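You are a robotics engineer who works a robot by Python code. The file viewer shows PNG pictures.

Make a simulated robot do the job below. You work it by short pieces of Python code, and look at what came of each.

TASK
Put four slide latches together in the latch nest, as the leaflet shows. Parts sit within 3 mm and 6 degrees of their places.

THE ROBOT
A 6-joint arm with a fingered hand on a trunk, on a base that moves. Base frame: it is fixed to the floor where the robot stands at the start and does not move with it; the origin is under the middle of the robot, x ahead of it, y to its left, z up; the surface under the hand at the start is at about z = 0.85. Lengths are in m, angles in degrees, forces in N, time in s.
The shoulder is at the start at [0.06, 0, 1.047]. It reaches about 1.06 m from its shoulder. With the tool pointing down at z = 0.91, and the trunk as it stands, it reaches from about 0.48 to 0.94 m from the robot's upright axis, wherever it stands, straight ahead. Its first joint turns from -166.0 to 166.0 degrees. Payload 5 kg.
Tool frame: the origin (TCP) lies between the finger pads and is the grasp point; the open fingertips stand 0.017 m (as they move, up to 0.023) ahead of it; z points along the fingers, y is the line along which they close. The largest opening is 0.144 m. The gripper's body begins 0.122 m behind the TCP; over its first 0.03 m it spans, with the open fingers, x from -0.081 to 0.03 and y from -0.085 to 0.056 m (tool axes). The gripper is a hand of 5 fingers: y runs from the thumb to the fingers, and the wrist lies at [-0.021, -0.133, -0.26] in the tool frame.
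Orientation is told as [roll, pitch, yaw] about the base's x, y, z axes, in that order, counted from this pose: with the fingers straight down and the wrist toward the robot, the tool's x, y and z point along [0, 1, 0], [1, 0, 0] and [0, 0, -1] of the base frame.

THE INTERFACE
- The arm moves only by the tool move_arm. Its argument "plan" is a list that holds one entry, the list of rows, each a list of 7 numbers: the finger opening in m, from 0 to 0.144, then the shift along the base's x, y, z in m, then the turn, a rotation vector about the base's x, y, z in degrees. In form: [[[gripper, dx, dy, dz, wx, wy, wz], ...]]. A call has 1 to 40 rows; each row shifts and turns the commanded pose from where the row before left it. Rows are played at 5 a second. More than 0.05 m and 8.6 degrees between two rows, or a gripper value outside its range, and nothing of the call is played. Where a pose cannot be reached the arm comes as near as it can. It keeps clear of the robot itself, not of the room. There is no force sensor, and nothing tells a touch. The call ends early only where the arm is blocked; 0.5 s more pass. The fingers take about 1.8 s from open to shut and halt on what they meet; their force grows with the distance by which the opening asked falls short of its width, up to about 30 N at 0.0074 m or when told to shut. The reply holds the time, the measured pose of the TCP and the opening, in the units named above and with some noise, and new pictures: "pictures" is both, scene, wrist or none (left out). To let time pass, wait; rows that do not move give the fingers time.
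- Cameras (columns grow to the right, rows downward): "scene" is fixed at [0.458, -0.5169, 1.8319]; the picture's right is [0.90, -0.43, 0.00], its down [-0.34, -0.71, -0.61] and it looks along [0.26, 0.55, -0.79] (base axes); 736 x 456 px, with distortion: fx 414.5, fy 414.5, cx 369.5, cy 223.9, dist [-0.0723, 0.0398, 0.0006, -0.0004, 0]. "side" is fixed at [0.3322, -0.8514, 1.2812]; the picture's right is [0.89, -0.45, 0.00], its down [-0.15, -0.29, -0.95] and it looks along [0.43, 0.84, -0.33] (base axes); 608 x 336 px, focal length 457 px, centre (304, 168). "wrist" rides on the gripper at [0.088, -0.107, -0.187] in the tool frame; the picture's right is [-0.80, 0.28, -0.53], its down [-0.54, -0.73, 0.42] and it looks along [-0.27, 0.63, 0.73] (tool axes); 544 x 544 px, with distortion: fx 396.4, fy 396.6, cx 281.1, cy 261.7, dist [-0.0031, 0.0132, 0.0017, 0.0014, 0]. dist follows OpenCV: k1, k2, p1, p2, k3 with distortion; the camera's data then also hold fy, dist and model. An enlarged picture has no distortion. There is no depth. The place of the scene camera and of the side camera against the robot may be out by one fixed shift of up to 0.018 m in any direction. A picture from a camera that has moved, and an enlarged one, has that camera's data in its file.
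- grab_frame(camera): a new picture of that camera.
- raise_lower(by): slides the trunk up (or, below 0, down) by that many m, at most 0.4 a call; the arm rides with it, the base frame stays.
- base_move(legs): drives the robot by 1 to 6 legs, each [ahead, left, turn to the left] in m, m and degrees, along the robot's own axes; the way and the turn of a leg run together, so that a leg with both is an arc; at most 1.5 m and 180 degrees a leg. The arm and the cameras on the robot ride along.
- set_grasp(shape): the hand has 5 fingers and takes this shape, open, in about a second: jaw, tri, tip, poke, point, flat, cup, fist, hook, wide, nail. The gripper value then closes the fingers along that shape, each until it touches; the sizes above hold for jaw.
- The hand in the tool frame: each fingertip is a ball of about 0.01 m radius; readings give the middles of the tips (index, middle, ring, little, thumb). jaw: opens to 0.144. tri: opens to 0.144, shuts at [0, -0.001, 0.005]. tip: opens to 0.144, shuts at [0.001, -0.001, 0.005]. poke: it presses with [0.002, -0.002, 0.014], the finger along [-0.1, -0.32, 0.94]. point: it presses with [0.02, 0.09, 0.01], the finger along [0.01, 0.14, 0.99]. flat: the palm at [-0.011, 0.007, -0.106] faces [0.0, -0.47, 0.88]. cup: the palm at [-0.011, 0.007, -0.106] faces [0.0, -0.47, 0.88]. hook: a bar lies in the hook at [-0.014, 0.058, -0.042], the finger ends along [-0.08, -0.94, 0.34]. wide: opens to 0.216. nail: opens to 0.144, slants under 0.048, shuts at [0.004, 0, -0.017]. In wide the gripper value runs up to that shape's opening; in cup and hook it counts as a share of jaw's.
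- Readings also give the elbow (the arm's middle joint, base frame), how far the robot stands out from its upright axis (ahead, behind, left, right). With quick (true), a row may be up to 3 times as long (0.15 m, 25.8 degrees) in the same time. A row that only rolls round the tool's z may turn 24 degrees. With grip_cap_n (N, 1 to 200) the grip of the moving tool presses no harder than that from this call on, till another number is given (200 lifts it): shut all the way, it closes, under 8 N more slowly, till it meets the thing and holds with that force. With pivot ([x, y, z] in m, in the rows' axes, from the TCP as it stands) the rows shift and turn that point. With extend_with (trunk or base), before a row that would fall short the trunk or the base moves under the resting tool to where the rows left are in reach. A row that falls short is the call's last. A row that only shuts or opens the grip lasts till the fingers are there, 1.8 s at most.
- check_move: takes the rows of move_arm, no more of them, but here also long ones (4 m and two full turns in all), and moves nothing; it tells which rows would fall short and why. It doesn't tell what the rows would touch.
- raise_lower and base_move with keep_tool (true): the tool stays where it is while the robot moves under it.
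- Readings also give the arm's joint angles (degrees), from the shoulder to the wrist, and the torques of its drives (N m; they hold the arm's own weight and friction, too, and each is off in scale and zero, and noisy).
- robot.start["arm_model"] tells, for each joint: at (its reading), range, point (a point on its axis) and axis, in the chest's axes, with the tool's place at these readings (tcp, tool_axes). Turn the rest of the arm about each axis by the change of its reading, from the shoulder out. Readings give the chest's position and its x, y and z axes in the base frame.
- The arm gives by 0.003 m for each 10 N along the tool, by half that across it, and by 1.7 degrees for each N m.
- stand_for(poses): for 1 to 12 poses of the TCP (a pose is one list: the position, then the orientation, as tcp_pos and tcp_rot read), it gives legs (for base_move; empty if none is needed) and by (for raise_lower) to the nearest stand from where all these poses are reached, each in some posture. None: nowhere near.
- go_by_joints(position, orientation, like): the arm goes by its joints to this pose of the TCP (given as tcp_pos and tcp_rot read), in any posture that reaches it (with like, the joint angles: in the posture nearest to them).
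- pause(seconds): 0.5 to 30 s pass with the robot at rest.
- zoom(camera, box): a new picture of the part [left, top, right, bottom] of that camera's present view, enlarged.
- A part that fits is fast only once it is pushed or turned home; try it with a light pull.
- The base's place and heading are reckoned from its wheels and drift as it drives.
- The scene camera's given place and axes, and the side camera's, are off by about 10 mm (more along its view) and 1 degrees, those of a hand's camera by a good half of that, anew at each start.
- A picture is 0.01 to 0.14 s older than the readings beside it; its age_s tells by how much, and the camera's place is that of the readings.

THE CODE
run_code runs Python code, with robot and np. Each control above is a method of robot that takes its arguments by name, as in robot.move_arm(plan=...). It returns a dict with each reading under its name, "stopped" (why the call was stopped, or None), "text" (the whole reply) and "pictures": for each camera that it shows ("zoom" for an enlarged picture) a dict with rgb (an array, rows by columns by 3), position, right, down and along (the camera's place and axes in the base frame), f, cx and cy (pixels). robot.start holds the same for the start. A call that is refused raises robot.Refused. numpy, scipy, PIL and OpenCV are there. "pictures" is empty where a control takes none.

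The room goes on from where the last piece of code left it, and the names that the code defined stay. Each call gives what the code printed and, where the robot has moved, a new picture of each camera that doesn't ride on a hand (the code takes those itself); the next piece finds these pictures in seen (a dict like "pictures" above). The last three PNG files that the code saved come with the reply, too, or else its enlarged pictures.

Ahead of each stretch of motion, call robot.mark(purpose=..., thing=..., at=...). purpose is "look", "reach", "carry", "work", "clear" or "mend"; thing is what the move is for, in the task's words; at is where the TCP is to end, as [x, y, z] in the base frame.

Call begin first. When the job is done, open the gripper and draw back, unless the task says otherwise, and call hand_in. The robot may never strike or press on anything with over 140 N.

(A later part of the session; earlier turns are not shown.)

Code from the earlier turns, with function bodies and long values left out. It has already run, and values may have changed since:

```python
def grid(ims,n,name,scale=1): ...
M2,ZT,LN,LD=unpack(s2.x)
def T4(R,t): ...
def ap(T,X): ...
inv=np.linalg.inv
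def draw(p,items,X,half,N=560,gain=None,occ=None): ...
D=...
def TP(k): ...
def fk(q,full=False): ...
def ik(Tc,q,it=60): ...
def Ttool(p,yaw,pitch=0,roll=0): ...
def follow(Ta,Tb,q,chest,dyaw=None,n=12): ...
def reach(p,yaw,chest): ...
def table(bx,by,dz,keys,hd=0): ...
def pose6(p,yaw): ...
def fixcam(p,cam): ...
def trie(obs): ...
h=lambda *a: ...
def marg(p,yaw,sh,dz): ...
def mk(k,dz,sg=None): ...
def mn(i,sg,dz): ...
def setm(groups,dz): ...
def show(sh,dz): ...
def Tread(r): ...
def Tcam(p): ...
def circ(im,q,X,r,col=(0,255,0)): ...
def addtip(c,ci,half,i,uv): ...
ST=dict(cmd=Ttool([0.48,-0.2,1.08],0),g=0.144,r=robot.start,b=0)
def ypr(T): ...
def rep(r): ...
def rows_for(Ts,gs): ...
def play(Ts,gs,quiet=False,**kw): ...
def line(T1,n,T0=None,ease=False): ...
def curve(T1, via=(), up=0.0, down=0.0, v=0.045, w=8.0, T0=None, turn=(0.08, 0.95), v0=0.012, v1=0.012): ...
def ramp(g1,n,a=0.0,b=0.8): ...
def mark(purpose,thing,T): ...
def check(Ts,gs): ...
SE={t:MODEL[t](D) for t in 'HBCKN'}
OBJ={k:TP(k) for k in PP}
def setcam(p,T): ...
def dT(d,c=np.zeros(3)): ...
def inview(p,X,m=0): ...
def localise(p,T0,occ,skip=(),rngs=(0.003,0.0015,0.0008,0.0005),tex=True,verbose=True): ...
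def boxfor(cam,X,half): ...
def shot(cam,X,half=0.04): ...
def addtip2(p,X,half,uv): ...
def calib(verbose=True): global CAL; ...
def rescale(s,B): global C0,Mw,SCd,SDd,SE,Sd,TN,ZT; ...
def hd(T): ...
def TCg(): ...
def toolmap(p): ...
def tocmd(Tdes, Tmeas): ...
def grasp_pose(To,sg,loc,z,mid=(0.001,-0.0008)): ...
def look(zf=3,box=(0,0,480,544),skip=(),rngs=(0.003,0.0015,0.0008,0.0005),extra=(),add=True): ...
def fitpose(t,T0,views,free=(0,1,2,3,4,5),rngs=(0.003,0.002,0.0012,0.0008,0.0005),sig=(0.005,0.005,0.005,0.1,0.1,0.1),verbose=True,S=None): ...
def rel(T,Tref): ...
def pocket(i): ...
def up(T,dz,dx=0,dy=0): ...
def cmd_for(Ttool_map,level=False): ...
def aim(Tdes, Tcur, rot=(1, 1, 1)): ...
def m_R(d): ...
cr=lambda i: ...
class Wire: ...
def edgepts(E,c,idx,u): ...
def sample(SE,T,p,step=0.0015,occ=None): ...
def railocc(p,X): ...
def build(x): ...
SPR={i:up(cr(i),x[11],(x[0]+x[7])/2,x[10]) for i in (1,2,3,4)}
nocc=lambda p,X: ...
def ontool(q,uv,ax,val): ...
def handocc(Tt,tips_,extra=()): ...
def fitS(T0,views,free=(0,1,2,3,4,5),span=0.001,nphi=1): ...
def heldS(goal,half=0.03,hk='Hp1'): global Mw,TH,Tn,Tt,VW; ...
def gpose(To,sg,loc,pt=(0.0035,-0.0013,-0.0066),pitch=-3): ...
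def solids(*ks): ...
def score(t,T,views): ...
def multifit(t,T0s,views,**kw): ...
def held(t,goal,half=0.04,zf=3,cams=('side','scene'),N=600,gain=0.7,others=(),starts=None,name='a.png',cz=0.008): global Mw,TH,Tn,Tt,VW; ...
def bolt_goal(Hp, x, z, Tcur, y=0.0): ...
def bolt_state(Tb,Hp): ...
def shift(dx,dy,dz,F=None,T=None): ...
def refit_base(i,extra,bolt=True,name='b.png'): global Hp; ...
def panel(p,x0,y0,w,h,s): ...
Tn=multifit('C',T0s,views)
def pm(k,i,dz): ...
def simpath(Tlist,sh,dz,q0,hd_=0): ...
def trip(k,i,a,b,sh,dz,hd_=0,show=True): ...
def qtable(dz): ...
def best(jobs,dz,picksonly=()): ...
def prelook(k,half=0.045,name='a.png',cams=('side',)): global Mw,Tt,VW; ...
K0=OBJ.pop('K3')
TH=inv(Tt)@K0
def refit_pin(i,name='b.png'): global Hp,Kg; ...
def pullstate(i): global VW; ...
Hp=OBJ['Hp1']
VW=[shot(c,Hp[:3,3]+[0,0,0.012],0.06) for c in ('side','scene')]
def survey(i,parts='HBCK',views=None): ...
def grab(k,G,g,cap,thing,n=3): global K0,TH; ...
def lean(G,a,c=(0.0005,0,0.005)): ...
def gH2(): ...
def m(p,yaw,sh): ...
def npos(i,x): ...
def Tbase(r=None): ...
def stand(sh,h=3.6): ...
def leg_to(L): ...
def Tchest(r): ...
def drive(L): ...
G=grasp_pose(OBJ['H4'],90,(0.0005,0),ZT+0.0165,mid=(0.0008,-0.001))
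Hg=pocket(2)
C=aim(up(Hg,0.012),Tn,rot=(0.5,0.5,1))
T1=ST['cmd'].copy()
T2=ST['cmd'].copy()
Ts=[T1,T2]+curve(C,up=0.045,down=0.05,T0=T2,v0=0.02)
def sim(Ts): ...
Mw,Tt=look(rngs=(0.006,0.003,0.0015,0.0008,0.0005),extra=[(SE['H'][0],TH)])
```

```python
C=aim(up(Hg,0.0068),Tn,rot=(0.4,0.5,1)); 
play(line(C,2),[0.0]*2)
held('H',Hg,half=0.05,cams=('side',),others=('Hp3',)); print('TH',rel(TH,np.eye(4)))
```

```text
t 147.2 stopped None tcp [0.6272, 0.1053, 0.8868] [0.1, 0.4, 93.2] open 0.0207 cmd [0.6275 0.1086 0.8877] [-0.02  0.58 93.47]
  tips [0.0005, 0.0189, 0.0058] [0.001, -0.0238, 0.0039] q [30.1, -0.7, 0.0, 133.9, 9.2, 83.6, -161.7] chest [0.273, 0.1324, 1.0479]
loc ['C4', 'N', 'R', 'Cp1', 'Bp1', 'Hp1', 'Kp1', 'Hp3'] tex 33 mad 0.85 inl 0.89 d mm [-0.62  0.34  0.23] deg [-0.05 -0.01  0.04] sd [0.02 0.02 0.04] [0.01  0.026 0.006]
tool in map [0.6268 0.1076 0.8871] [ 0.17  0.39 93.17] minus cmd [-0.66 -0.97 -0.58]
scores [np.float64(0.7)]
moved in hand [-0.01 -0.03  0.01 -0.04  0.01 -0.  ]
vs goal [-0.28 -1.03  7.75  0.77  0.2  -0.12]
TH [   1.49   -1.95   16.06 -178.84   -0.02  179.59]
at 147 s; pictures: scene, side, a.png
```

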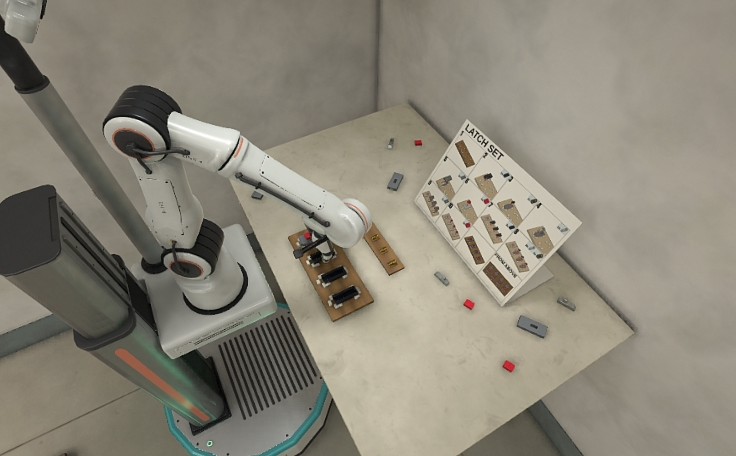

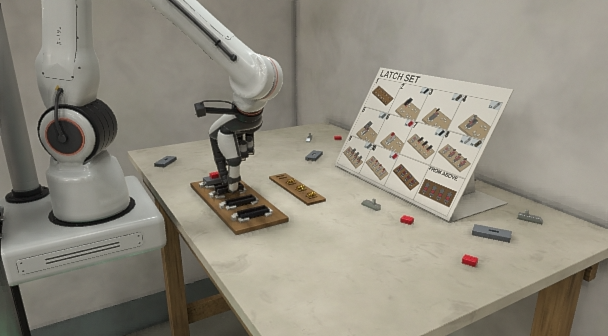

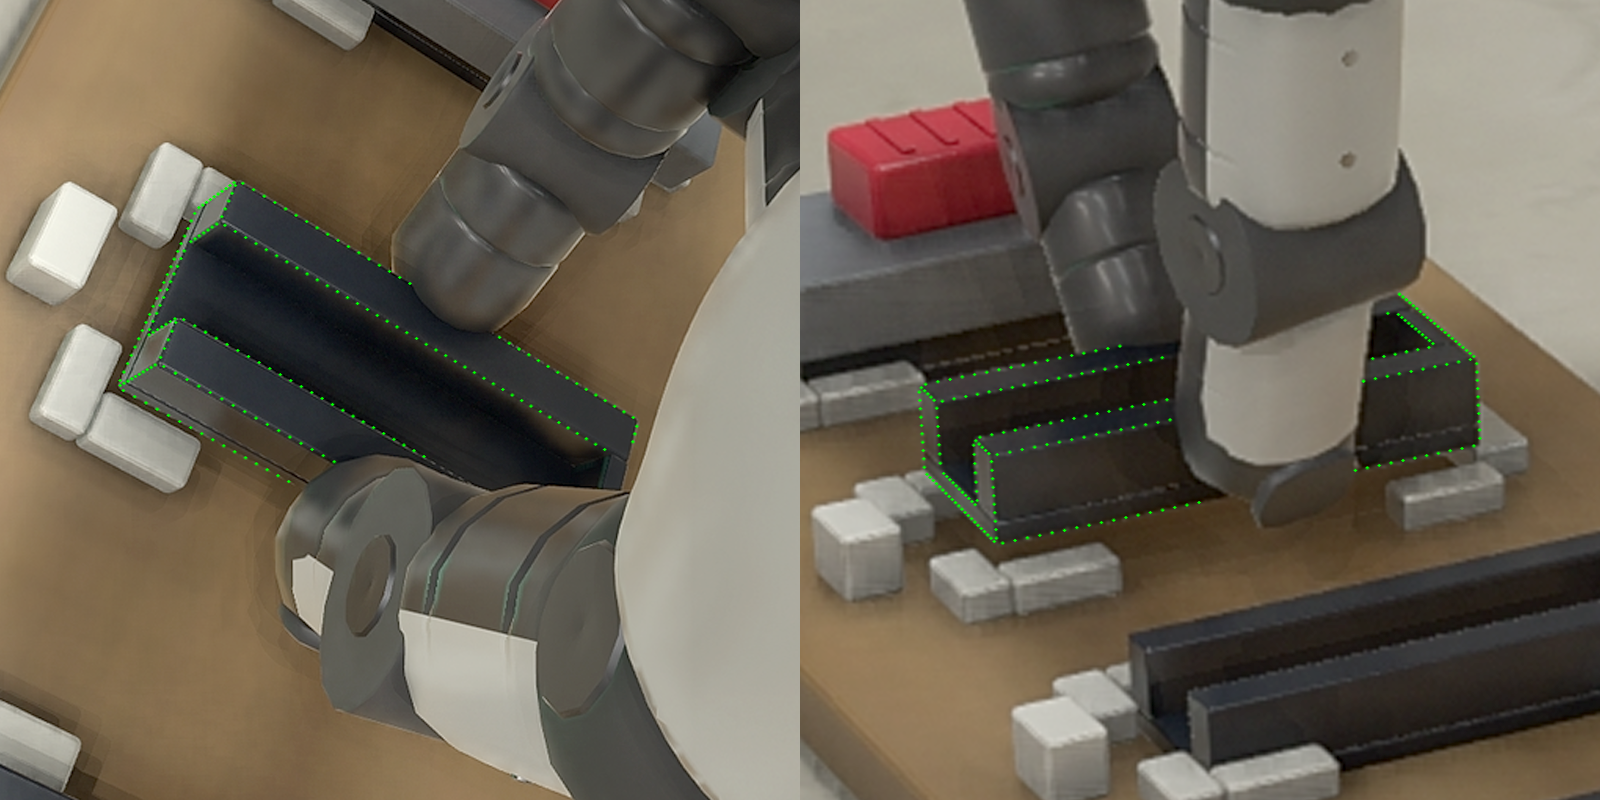

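```python
play([shift(0.25,1.05,-1.2,F=Hg),shift(0.25,1.05,-3.6,F=Hg),shift(0.25,1.05,-6.4,F=Hg)],[0.0]*3)
held('H',Hg,half=0.05,cams=('side',),others=('N','Hp3'),starts=[[0,0,0.003,0.1,0,0],[0,0,0.003,-0.1,0,0]]); print('TH',rel(TH,np.eye(4)))
```

```text
t 148.1 stopped None tcp [0.628, 0.106, 0.8811] [0.2, 0.4, 93.2] open 0.0207 cmd [0.6276 0.1097 0.8813] [-0.02  0.58 93.47]
  tips [0.0005, 0.0189, 0.0058] [0.001, -0.0238, 0.0039] q [29.8, 0.0, 0.0, 134.2, 10.0, 82.4, -161.7] chest [0.273, 0.1324, 1.0479]
loc ['C4', 'N', 'R', 'Cp1', 'Bp1', 'Hp1', 'Kp1', 'Hp3'] tex 31 mad 0.84 inl 0.89 d mm [-0.64  1.2  -0.04] deg [ 0.05  0.01 -0.02] sd [0.02 0.02 0.04] [0.01  0.024 0.006]
tool in map [0.6272 0.1093 0.881 ] [ 0.22  0.37 93.12] minus cmd [-0.43 -0.42 -0.24]
scores [np.float64(0.68), np.float64(0.68), np.float64(0.43)]
moved in hand [ 0.01  0.05 -0.11  0.1   0.05  0.02]
vs goal [ 0.23  0.62  1.58  0.89  0.3  -0.15]
TH [   1.49   -1.9    16.16 -178.74   -0.07  179.57]
at 148 s; pictures: scene, side, a.png
```

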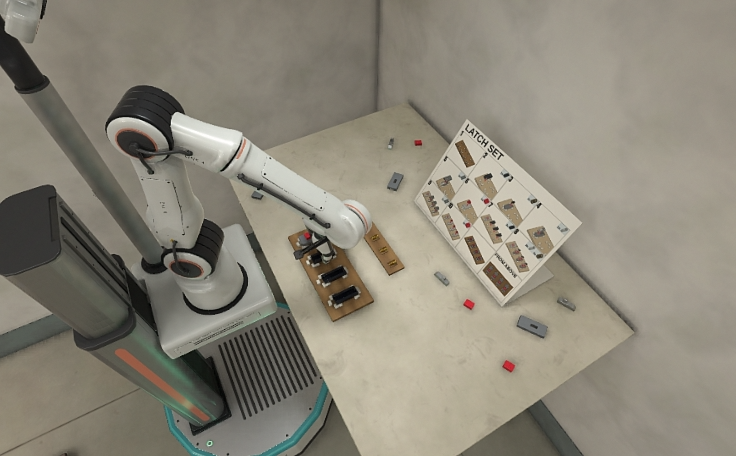

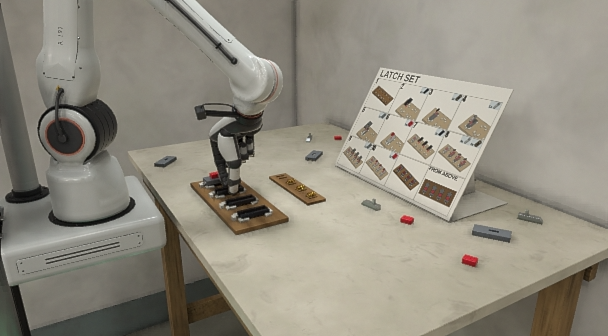

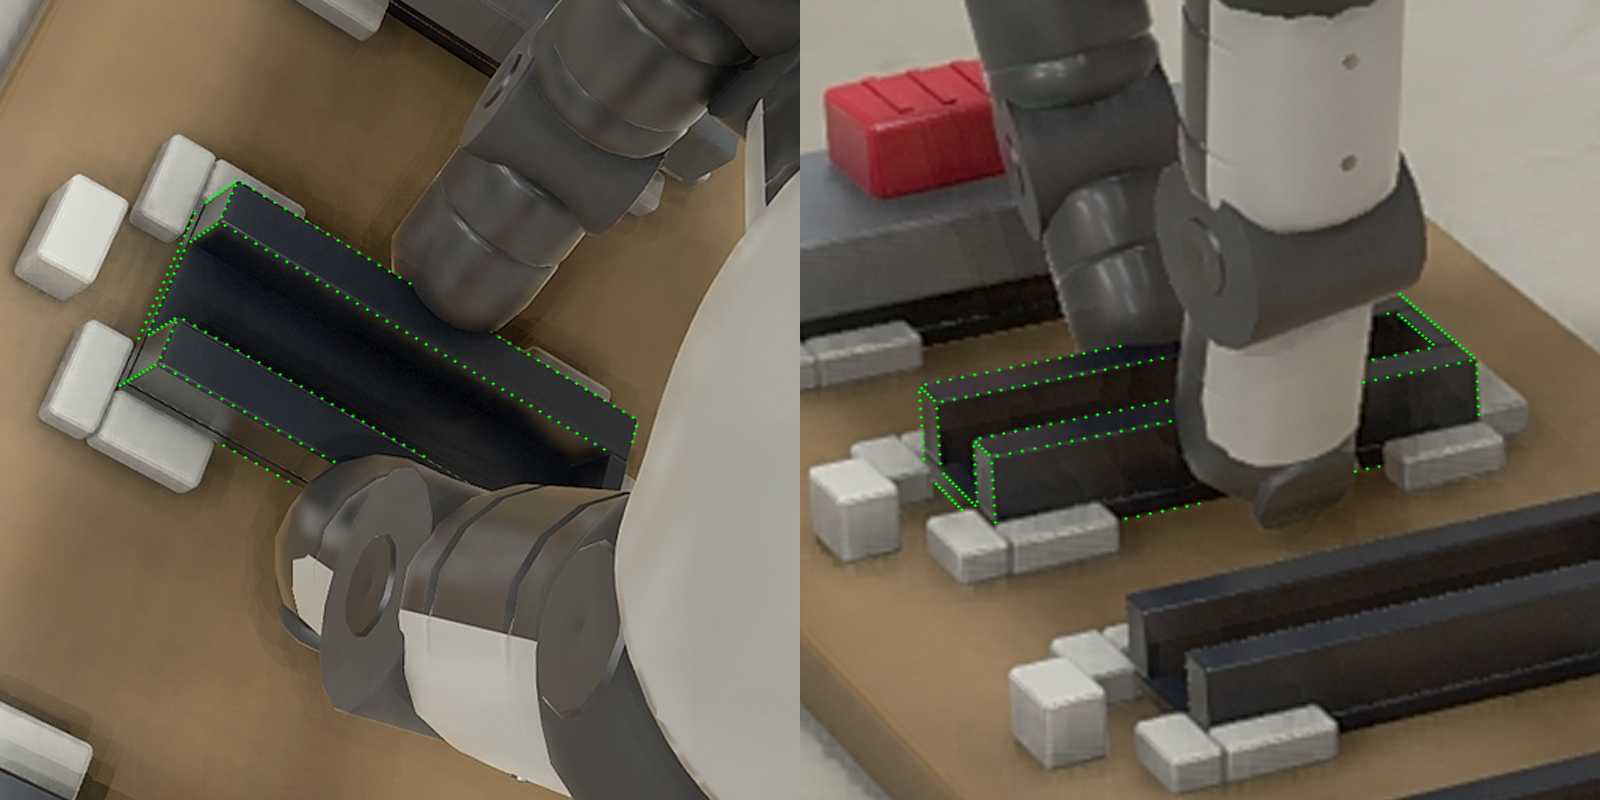

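```python
Cd=shift(-0.1,-0.4,-1.1,F=Hg)
play([Cd],[0.0],quiet=True)
mark('clear','housing',shift(0,0,25,F=Hg))
play([Cd],[0.036]); OBJ['Hp2']=T4(Hg[:3,:3],ap(Hg,[0.0001,0.0002,0.0001]))
for i in (2,3,4): print(rel(SPR[i],OBJ['R']))
def gS(i,sg=90,pitch=-1.5):
    S=T4(OBJ['R'][:3,:3],SPR[i][:3,3]); G=gpose(S,sg,(0,0,0),pt=(0.0036,-0.0012,-0.008),pitch=pitch); G[2,3]=OBJ['R'][2,3]-0.0024; return G
G=gS(4); print(G[:3,3],ypr(G))
OFF=np.array([0.0004,0.0,0.0008])
C=cmd_for(G); C[2,3]+=0.065
Cu=shift(0,0,20,F=Hg); Ts=[shift(0,0,8,F=Hg),Cu]+curve(C,up=0.025,down=0.0,T0=Cu,v0=0.025)
print(np.array([np.r_[T[:3,3],ypr(T)] for T in Ts]).round(3)); print(sim(Ts+[cmd_for(G)]).round(0))
mark('reach','spring',cmd_for(G))
play(Ts,[0.036]*3+list(np.linspace(0.04,0.07,len(Ts)-3)))
survey(2)
```

```text
t 150.2 stopped None tcp [0.6271, 0.1067, 0.88] [0.1, 0.3, 93.1] open 0.0409 cmd [0.6276 0.1093 0.8802] [-0.02  0.58 93.47]
  tips [-0.0003, 0.0319, 0.0067] [-0.0006, -0.0298, 0.0041] q [30.0, 0.2, 0.0, 134.2, 10.1, 82.3, -161.9] chest [0.2729, 0.1324, 1.0479]
[ 0.07 25.11  5.86  0.    0.    0.  ]
[  0.07 -24.93   5.86   0.     0.     0.  ]
[  0.07 -74.98   5.86   0.     0.     0.  ]
[0.796  0.0089 0.8569] [ 0.     -1.5    93.6751]
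[[ 0.628  0.109  0.888 -0.025  0.584 93.47 ]
 [ 0.628  0.109  0.9   -0.025  0.584 93.47 ]
 [ 0.648  0.097  0.917 -0.023  0.443 93.484]
 [ 0.685  0.075  0.922 -0.017 -0.06  93.533]
 [ 0.723  0.052  0.923 -0.01  -0.656 93.592]
 [ 0.757  0.032  0.923 -0.004 -1.148 93.64 ]
 [ 0.782  0.018  0.923 -0.001 -1.44  93.669]
 [ 0.796  0.009  0.923  0.    -1.5   93.675]]
[[  29.   -1.  134.   10.   83. -161.    0.]
 [  29.   -2.  133.    8.   85. -161.    0.]
 [  30.   -0.  129.    7.   89. -161.    0.]
 [  31.    6.  121.    5.   91. -162.    0.]
 [  31.   13.  112.    4.   94. -163.    0.]
 [  32.   19.  104.    3.   97. -163.    0.]
 [  32.   23.   99.    2.   99. -164.    0.]
 [  32.   25.   95.    1.  101. -164.    0.]
 [  32.   30.   97.    5.   93. -164.    0.]]
t 152.4 stopped None tcp [0.7969, 0.0062, 0.9216] [0.0, -1.9, 93.2] open 0.0666 cmd [0.7964 0.0089 0.9227] [ 0.   -1.5  93.68]
  tips [0.0002, 0.045, 0.0062] [0.0001, -0.0456, 0.0043] q [32.3, 25.2, 0.0, 94.7, 0.8, 101.5, -163.8] chest [0.2735, 0.132, 1.0479]
Hp2 [ 0.3  -0.21  0.1   0.    0.   -0.  ] score 0.75
at 152 s; pictures: scene, side, 1237_zoom.png, 1238_zoom.png
```

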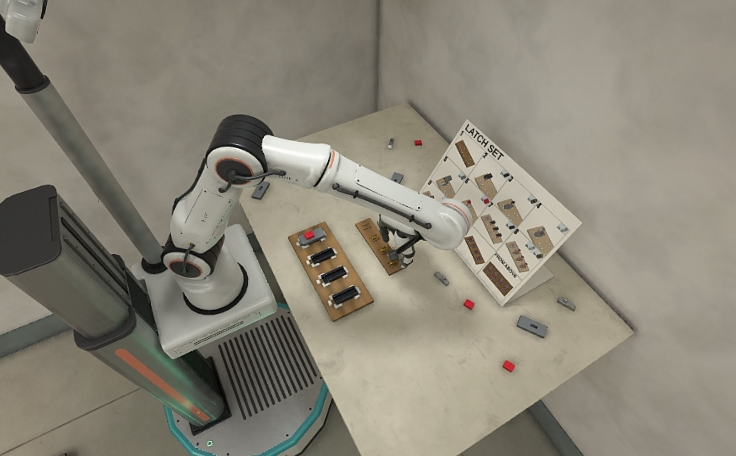

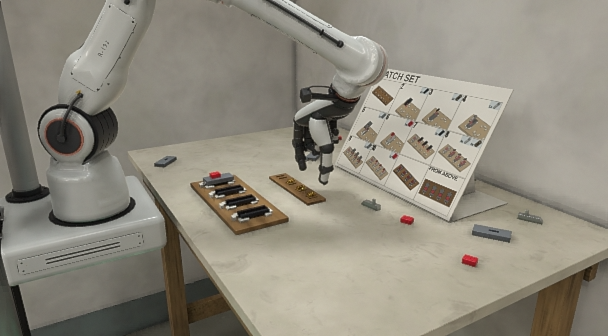

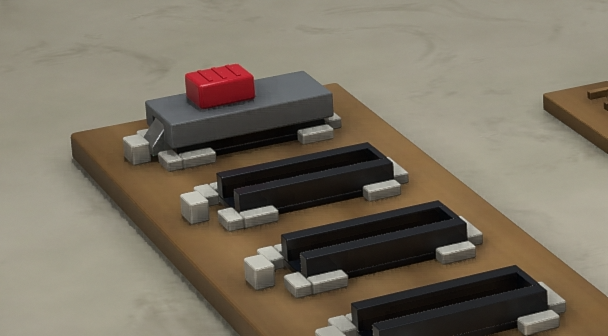

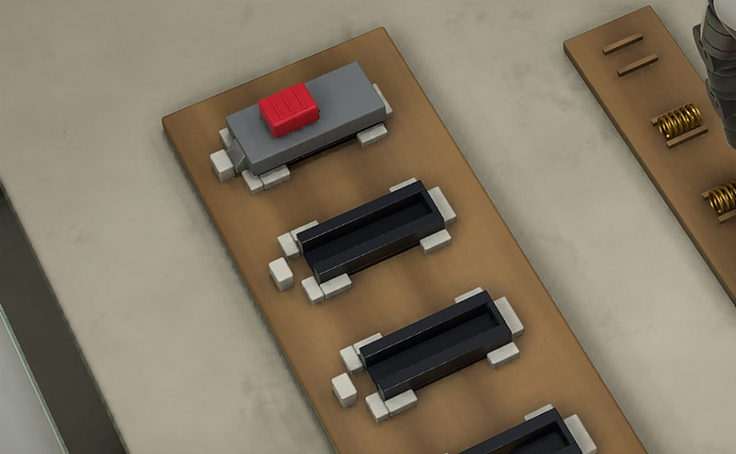

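```python
def reshape(s):
    r=robot.set_grasp(shape=s); ST['r']=r; ST['g']=0.144; print(s,r['stopped'],r['opening'])
reshape('nail')
C=cmd_for(G); Ts=[]
for z in (63,60,57,53,49,44,38,31,25,20):
    T=C.copy(); T[2,3]+=z/1000; Ts.append(T)
play(Ts,[0.11,0.09,0.07,0.05,0.03,0.017,0.017,0.017,0.017,0.017])
def prelookS(i,half=0.035):
    global Mw,Tt,VW
    Mw,Tt=look(); occ=handocc(Tt,ST['r']['fingertips']); X=SPR[i][:3,3]+[0,0,0.008]; VW=[Mw,shot('side',X,half)]
    oR=lambda p,P: occ(p,P)|solids('R')(p,P)
    T=fitS(SPR[i],[(p,oR) for p in VW],free=(0,3),span=0.0005); print('spring',rel(T,OBJ['R']))
    grid([draw(p,[(SE['S'],T)],X,half,800,0.7,oR) for p in VW],2,'a.png'); return T
Sx=prelookS(4)
```

```text
nail None 0.1382
t 156.5 stopped None tcp [0.7959, 0.0062, 0.878] [0.0, -1.7, 93.3] open 0.0173 cmd [0.7964 0.0089 0.8777] [ 0.   -1.5  93.68]
  tips [0.0036, 0.0191, -0.0157] [0.0041, -0.0197, -0.0179] q [32.3, 28.5, 0.0, 96.8, 3.9, 95.3, -164.0] chest [0.2739, 0.1315, 1.0461]
loc ['N', 'R', 'Cp1', 'Bp1', 'Hp1', 'Kp1', 'Hp3', 'Hp2'] tex 24 mad 0.56 inl 0.90 d mm [-1.68  0.68 -0.09] deg [-0.03  0.02  0.03] sd [0.02 0.04 0.05] [0.013 0.011 0.008]
tool in map [0.7962 0.0085 0.8773] [ 0.05 -1.66 93.39] minus cmd [-0.24 -0.42 -0.44]
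fit S score 0.00 n 0 0.0
spring [  0.07 -74.98   5.86   0.     0.     0.  ]
at 157 s; pictures: scene, side, a.png
```

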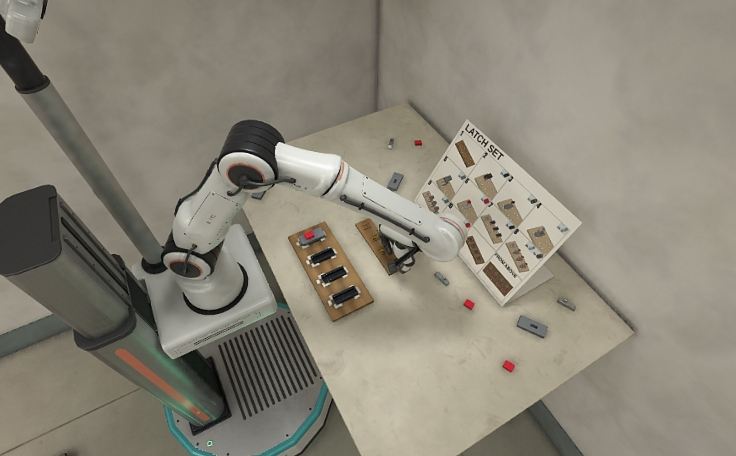

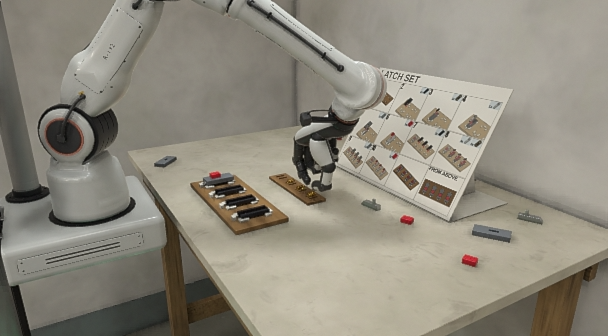

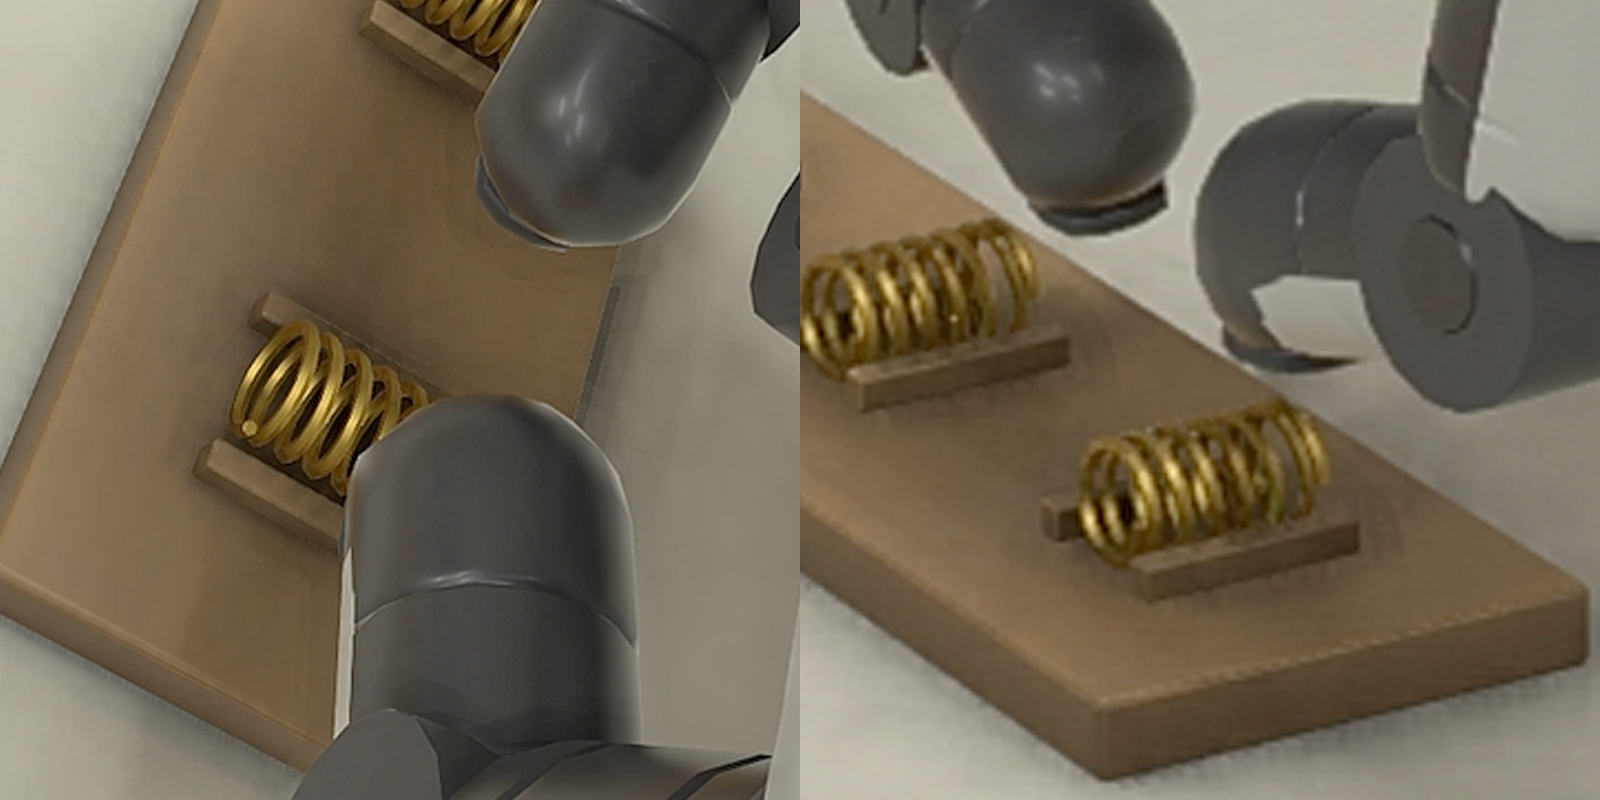

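```python
def grabS(i,G):
    global TH
    C=ST['cmd'].copy(); C[:3,3]+=G[:3,3]-Tt[:3,3]
    mark('reach','spring',C)
    play(line(C,3,ease=True),[0.017]*3,quiet=True)
    play([C],[0.0],grip_cap_n=5)
    TH=inv(G)@SPR[i]
def lookS(half=0.03,fit_=True,others=(),goal=None,span=0.0008):
    global Mw,Tt,TH,Tn,VW
    Mw,Tt=look(); X=(Tt@TH)[:3,3]; occ=handocc(Tt,ST['r']['fingertips'],[(SE[k[0]][0],OBJ[k]) for k in others]); VW=[Mw,shot('side',X,0.04)]
    Tn=Tt@TH
    if fit_:
        Tn=fitS(Tt@TH,[(p,occ) for p in VW],span=span); print('moved in hand',rel(Tn,Tt@TH)); TH=inv(Tt)@Tn
    print('TH',rel(TH,np.eye(4)))
    if goal is not None: print('vs goal',rel(Tn,goal))
    grid([draw(p,[(SE['S'],Tn)],X,half,800,0.7,occ) for p in VW],2,'a.png')
grabS(4,G)
lookS(fit_=False,goal=SPR[4])
```

```text
t 158.8 stopped None tcp [0.7968, 0.0068, 0.8581] [0.0, -1.7, 93.3] open 0.0047 cmd [0.7963 0.0093 0.8574] [ 0.   -1.5  93.68]
  tips [0.0046, 0.0128, -0.0155] [0.0037, -0.0154, -0.0178] q [32.3, 30.2, 0.0, 97.3, 5.2, 92.8, -164.2] chest [0.274, 0.1315, 1.0461]
loc ['N', 'R', 'Cp1', 'Hp1', 'Kp1', 'Hp3', 'Hp2'] tex 24 mad 0.58 inl 0.90 d mm [ 1.65  1.04 -0.64] deg [-0.03 -0.08  0.04] sd [0.02 0.04 0.05] [0.012 0.011 0.009]
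tool in map [0.7967 0.0089 0.8572] [ 0.06 -1.67 93.39] minus cmd [ 0.41 -0.36 -0.17]
TH [  3.6   -1.19  -8.3  178.5    0.   180.  ]
vs goal [ 0.66  0.01  0.27  0.17  0.06 -0.28]
at 159 s; pictures: scene, side, a.png
```

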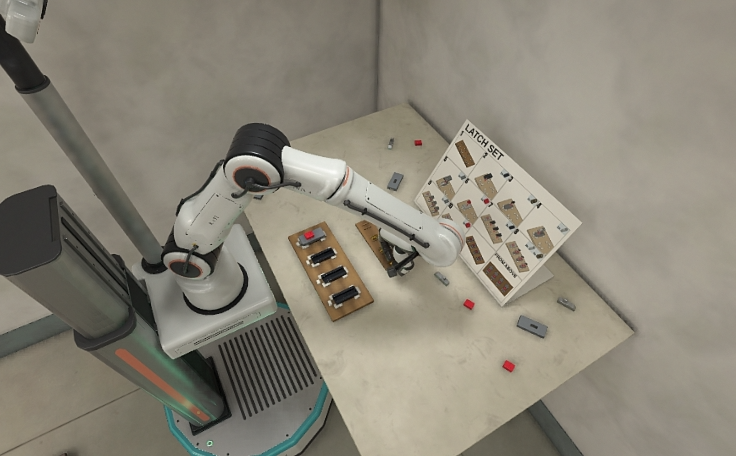

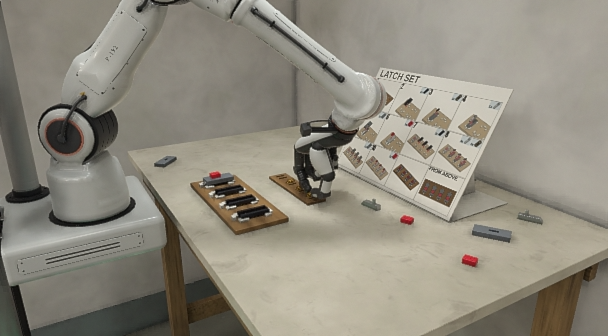

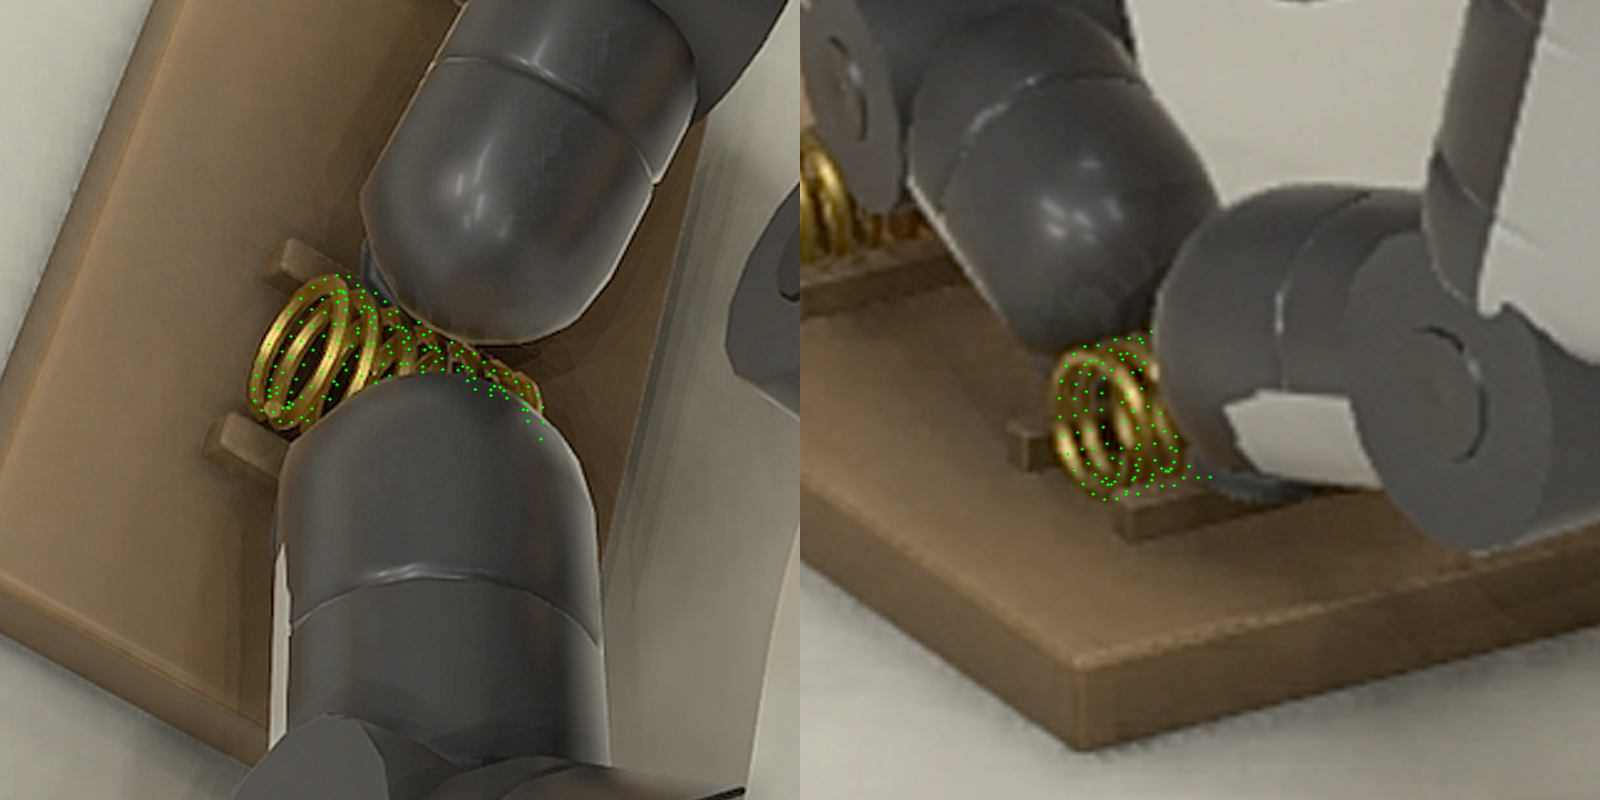

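```python
def carryS(i,x=0.0184,z=0.0215):
    global Hp,Sg
    Hp=OBJ[f'Hp{i}']; Sg=Hp@T4(np.eye(3),[x,0,D['Hfl']+0.00586])
    Tn_=Tt@TH; C=aim(up(Sg,z-0.0086),Tn_,rot=(0,0,1))
    Ts=[]
    for dz in (0.006,0.014,0.022):
        T=ST['cmd'].copy(); T[2,3]+=dz; Ts.append(T)
    Ts+=curve(C,up=0.022,down=0.025,T0=Ts[-1],v=0.04,v0=0.015)
    print(np.array([np.r_[T[:3,3],ypr(T)] for T in Ts]).round(3)); print(sim(Ts).round(0)[-1])
    mark('carry','spring',shift(0,0,-7,T=C)); play(Ts,[0.0]*len(Ts))
TH=inv(Tt)@SPR[4]@dT([0,0,0.0005,0,0,0]); SPR.pop(4)
carryS(2)
lookS(goal=Sg,others=('Hp2',))
```

```text
[[ 0.796  0.009  0.863  0.    -1.5   93.675]
 [ 0.796  0.009  0.871  0.    -1.5   93.675]
 [ 0.796  0.009  0.879  0.    -1.5   93.675]
 [ 0.786  0.016  0.892  0.    -1.5   93.675]
 [ 0.761  0.033  0.898  0.    -1.5   93.679]
 [ 0.731  0.054  0.901  0.    -1.5   93.683]
 [ 0.701  0.074  0.9    0.    -1.5   93.688]
 [ 0.673  0.092  0.895  0.    -1.5   93.693]
 [ 0.654  0.106  0.889 -0.    -1.5   93.695]
 [ 0.648  0.11   0.877 -0.    -1.5   93.696]]
[  29.    4.  131.   11.   83. -163.    0.]
t 162.0 stopped None tcp [0.6474, 0.1063, 0.877] [0.0, -1.7, 93.4] open 0.0047 cmd [0.648  0.1096 0.8766] [-0.  -1.5 93.7]
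  tips [0.0046, 0.0128, -0.0155] [0.0037, -0.0154, -0.0178] q [29.9, 4.5, 0.0, 130.7, 11.3, 83.3, -163.4] chest [0.2734, 0.1319, 1.0461]
loc ['C4', 'N', 'R', 'Cp1', 'Bp1', 'Hp1', 'Kp1', 'Hp3', 'Hp2'] tex 52 mad 0.73 inl 0.87 d mm [-0.16 -1.25 -0.09] deg [-0.02 -0.09 -0.03] sd [0.01 0.02 0.03] [0.007 0.017 0.005]
tool in map [0.6476 0.1084 0.8759] [ 0.04 -1.72 93.37] minus cmd [-0.43 -1.16 -0.65]
fit S score 0.54 n 241 0.86
moved in hand [-0.32 -0.73  0.67  1.63 -1.63  1.45]
TH [  4.58  -1.91  -9.21 179.95   1.64 178.22]
vs goal [-1.22 -1.47 13.09  1.67 -1.66  1.4 ]
at 162 s; pictures: scene, side, a.png
```

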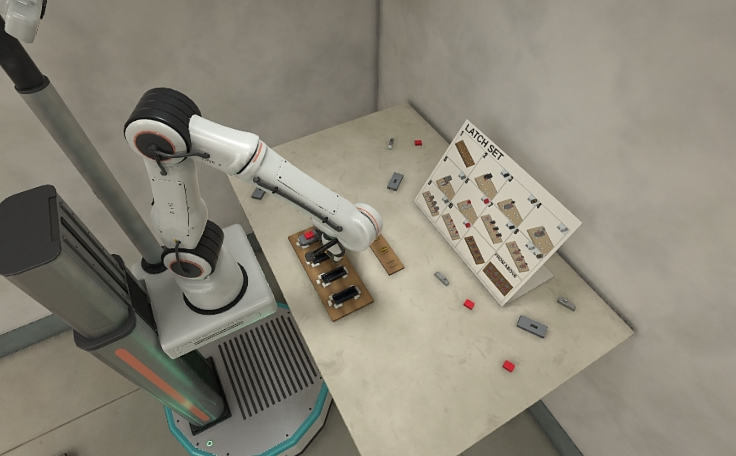

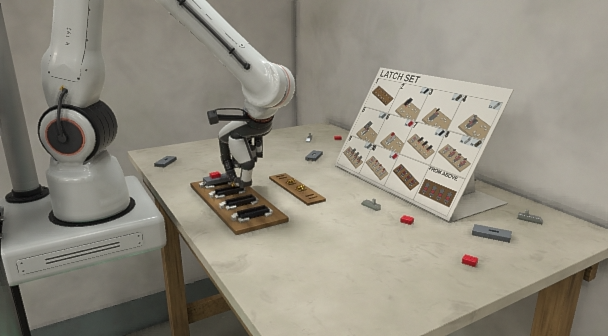

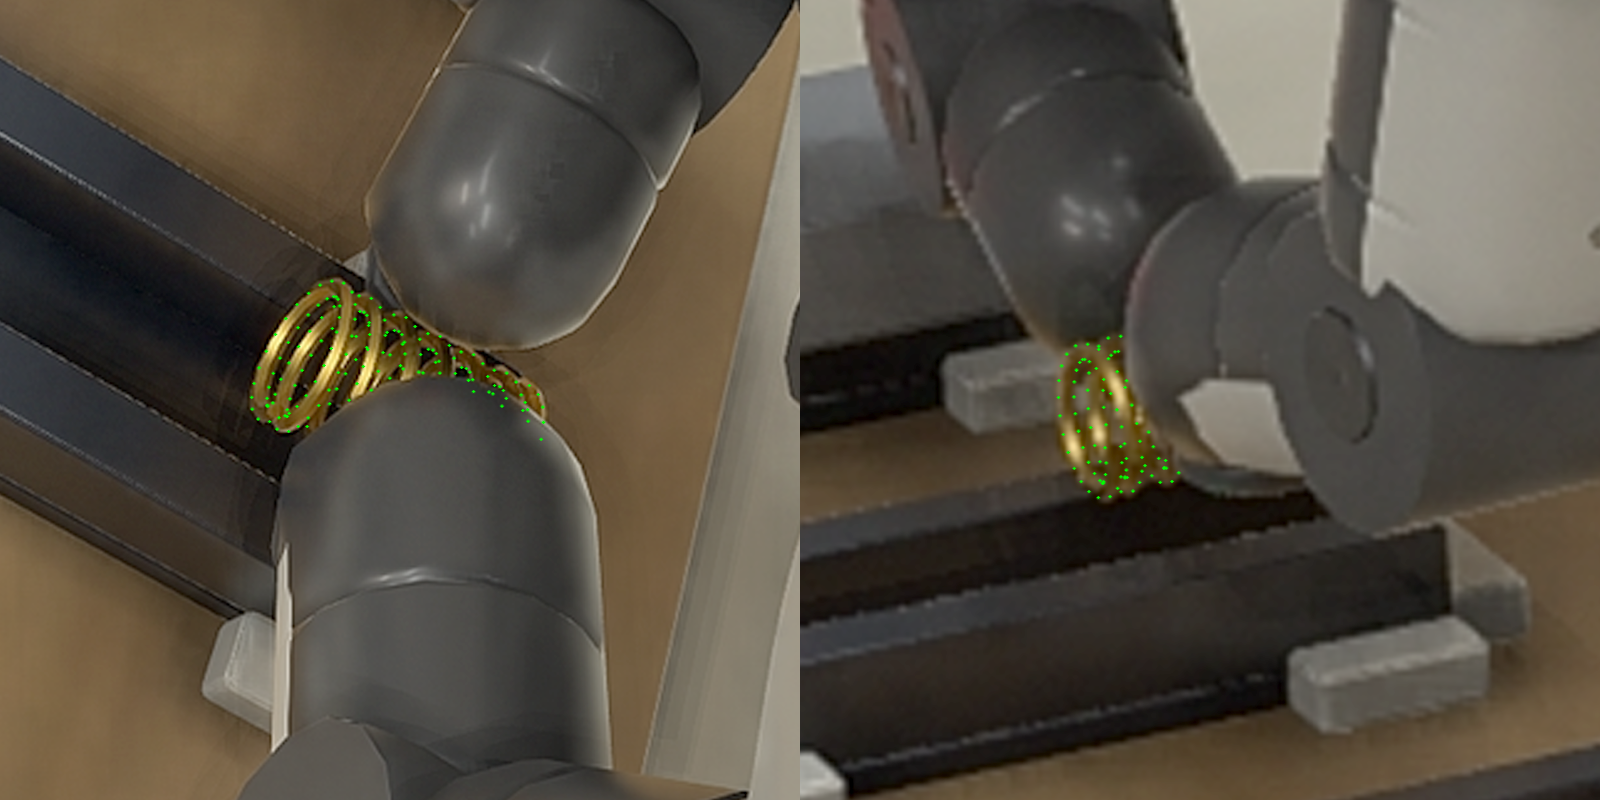

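```python
VW=[Mw,shot('side',Hp[:3,3],0.05)]
refit_base(2,[(SE['S'][0],Tn)] if isinstance(SE['S'],(list,tuple)) and False else [],bolt=False)
Sg=Hp@T4(np.eye(3),[0.0183,0,D['Hfl']+0.00586]); print(rel(Tn,Sg))
C1=aim(up(Sg,0.0100),Tn,rot=(0,0,0)); C2=shift(0,0,-3.6,T=C1)
play([C1,shift(0,0,-2,T=C1),C2],[0.0]*3)
lookS(goal=Sg,others=('Hp2',),span=0.0004)
```

```text
fit H 451 0.53 0.96 sd [0.02 0.02 0.02]
housing [ 0.25 -0.2   0.1   0.    0.   -0.06]
[-1.06 -1.46 13.09  1.67 -1.66  1.45]
t 163.0 stopped None tcp [0.6506, 0.1097, 0.8683] [-0.1, -1.7, 93.3] open 0.0047 cmd [0.649  0.1111 0.8699] [ 0.  -1.5 93.7]
  tips [0.0046, 0.0128, -0.0155] [0.0037, -0.0154, -0.0178] q [29.4, 5.3, 0.0, 131.0, 12.2, 82.0, -163.3] chest [0.2727, 0.1322, 1.0463]
loc ['C4', 'N', 'R', 'Cp1', 'Bp1', 'Hp1', 'Kp1', 'Hp3', 'Hp2'] tex 38 mad 0.72 inl 0.87 d mm [-0.67  0.04 -0.61] deg [ 0.03 -0.07  0.09] sd [0.01 0.02 0.03] [0.008 0.02  0.005]
tool in map [0.6489 0.1112 0.8695] [ 0.02 -1.71 93.35] minus cmd [-0.08  0.1  -0.43]
fit S score 0.55 n 237 0.85
moved in hand [-0.03  0.11 -0.08 10.65 -0.26 -0.23]
TH [   4.61   -1.8    -9.14 -169.39    1.9   178.45]
vs goal [ 0.39  1.35  6.54 12.32 -1.93  1.2 ]
at 163 s; pictures: scene, side, b.png, a.png
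```

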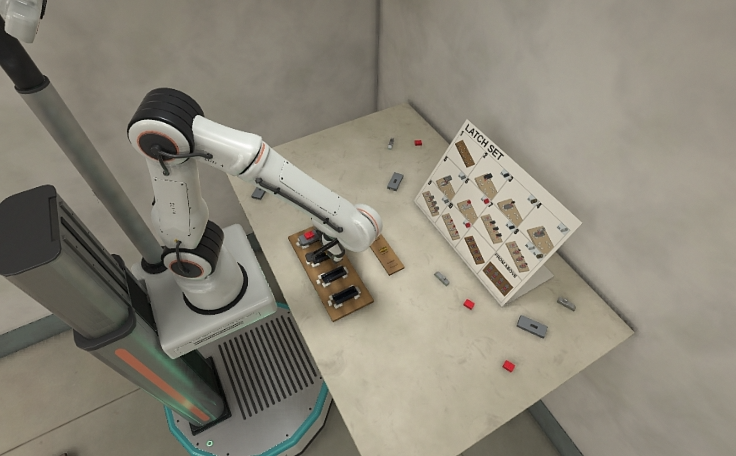

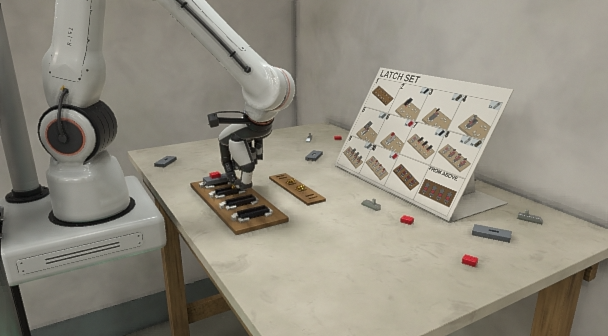

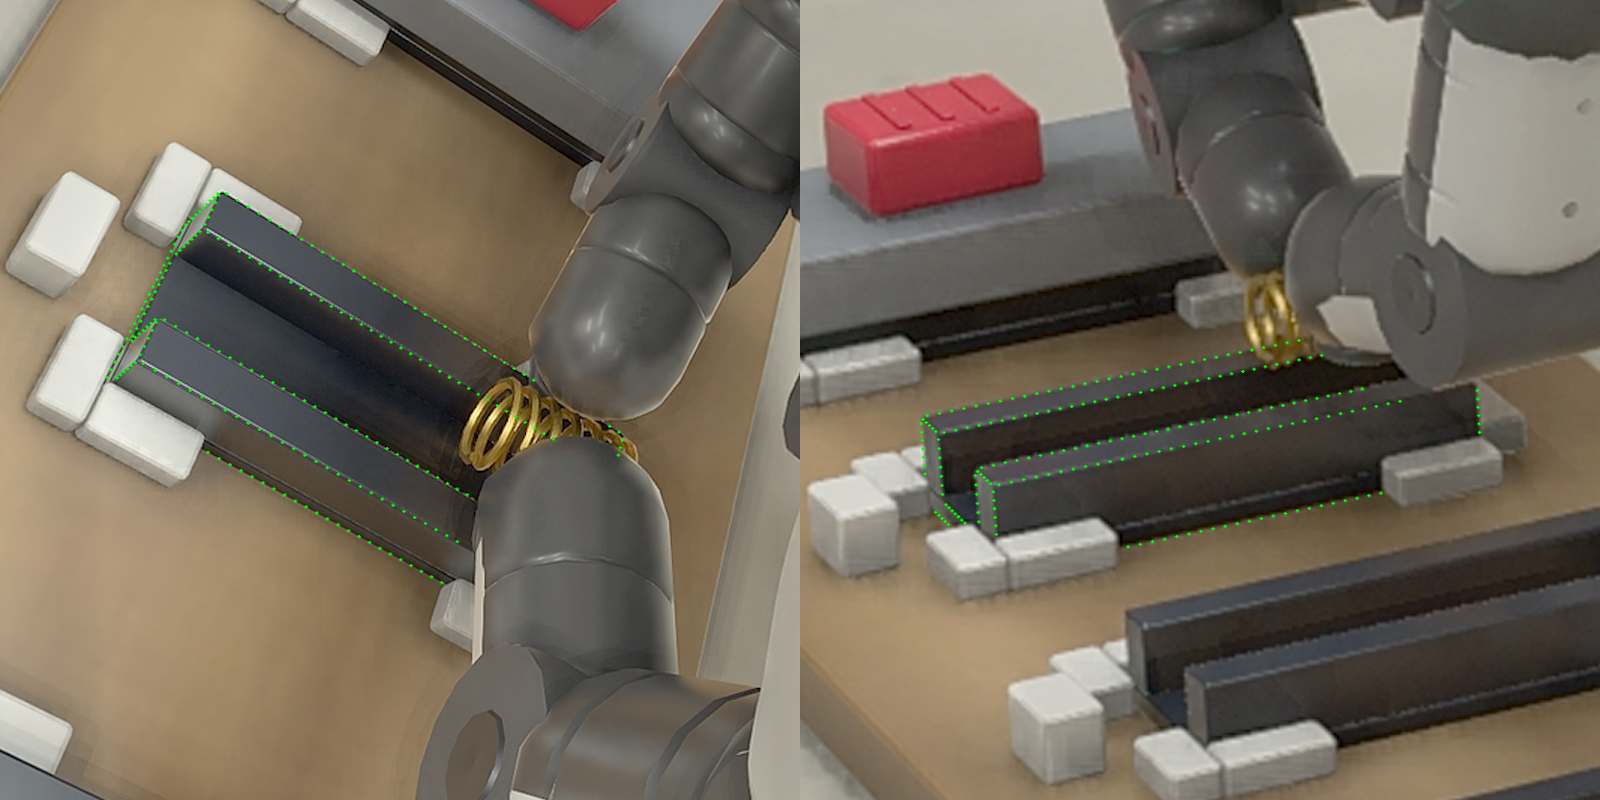

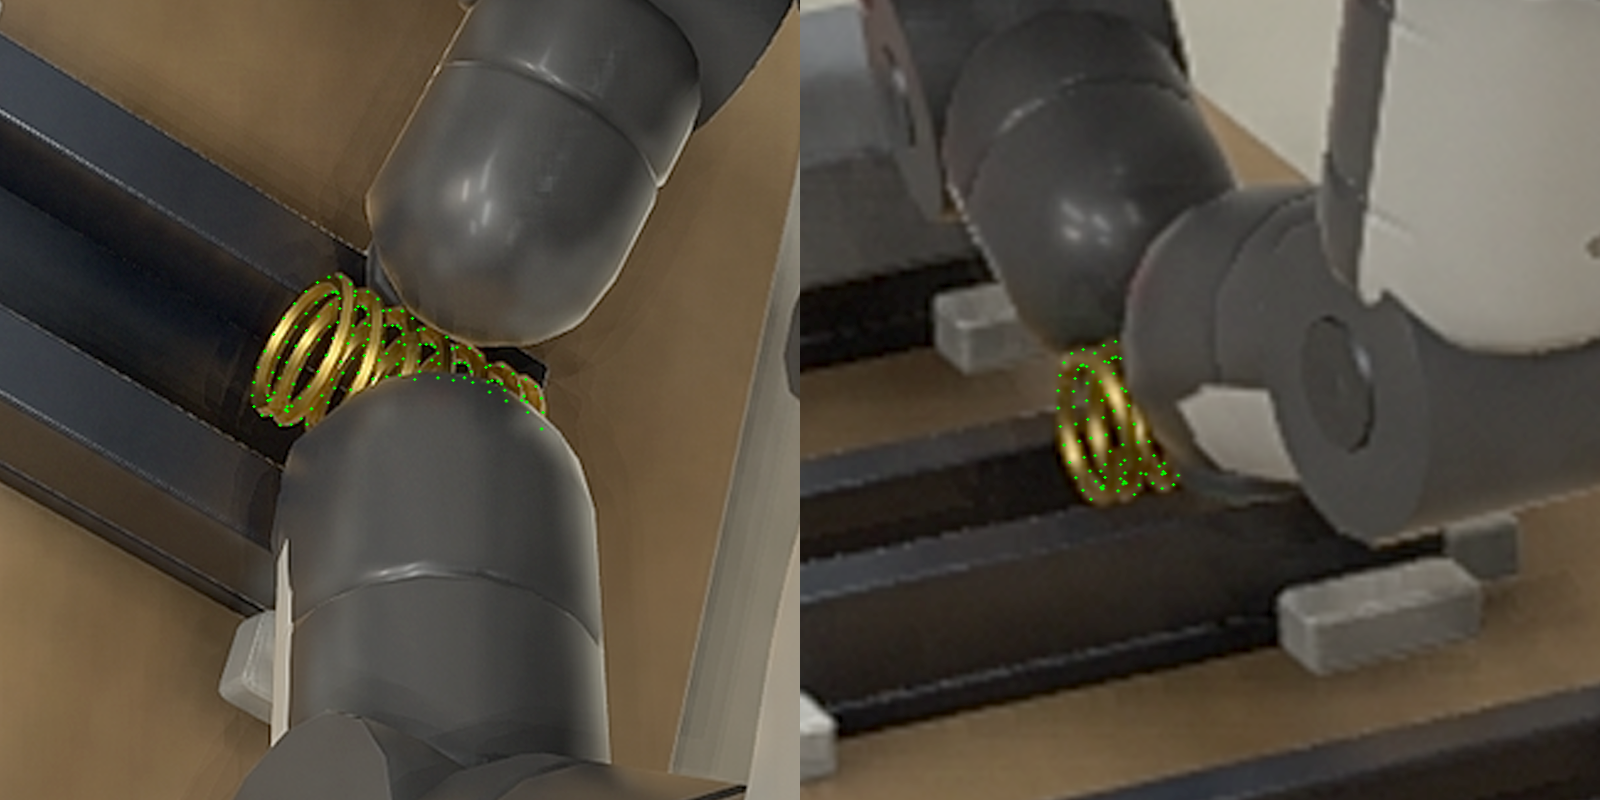

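```python
Cd=shift(-0.15,-1.2,-0.5)
play([Cd],[0.0],quiet=True)
mark('clear','spring',shift(0,0,25))
play([Cd],[0.016])
def seeS(i):
    global Mw,Tt,VW
    Mw,Tt=look(); X=Sg[:3,3]; occ=handocc(Tt,ST['r']['fingertips'],[(SE['H'][0],OBJ[f'Hp{i}'])]); VW=[Mw,shot('side',X,0.04)]
    grid([draw(p,[(SE['S'],Sg)],X,0.03,800,0.7,occ) for p in VW],2,'a.png')
seeS(2)
```

```text
t 165.0 stopped None tcp [0.6491, 0.1084, 0.8689] [-0.1, -1.7, 93.3] open 0.016 cmd [0.6489 0.1099 0.8694] [ 0.  -1.5 93.7]
  tips [0.0042, 0.0185, -0.0146] [0.0031, -0.0189, -0.0179] q [29.6, 5.5, 0.0, 130.9, 12.1, 82.0, -163.5] chest [0.2728, 0.1322, 1.0463]
loc ['C4', 'N', 'R', 'Cp1', 'Bp1', 'Hp1', 'Kp1', 'Hp3', 'Hp2'] tex 32 mad 0.73 inl 0.88 d mm [-0.76 -0.03 -2.04] deg [-0.03 -0.01  0.05] sd [0.01 0.02 0.03] [0.008 0.019 0.005]
tool in map [0.6488 0.1097 0.8684] [ 0.   -1.72 93.36] minus cmd [-0.11 -0.26 -0.98]
at 165 s; pictures: scene, side, a.png
```

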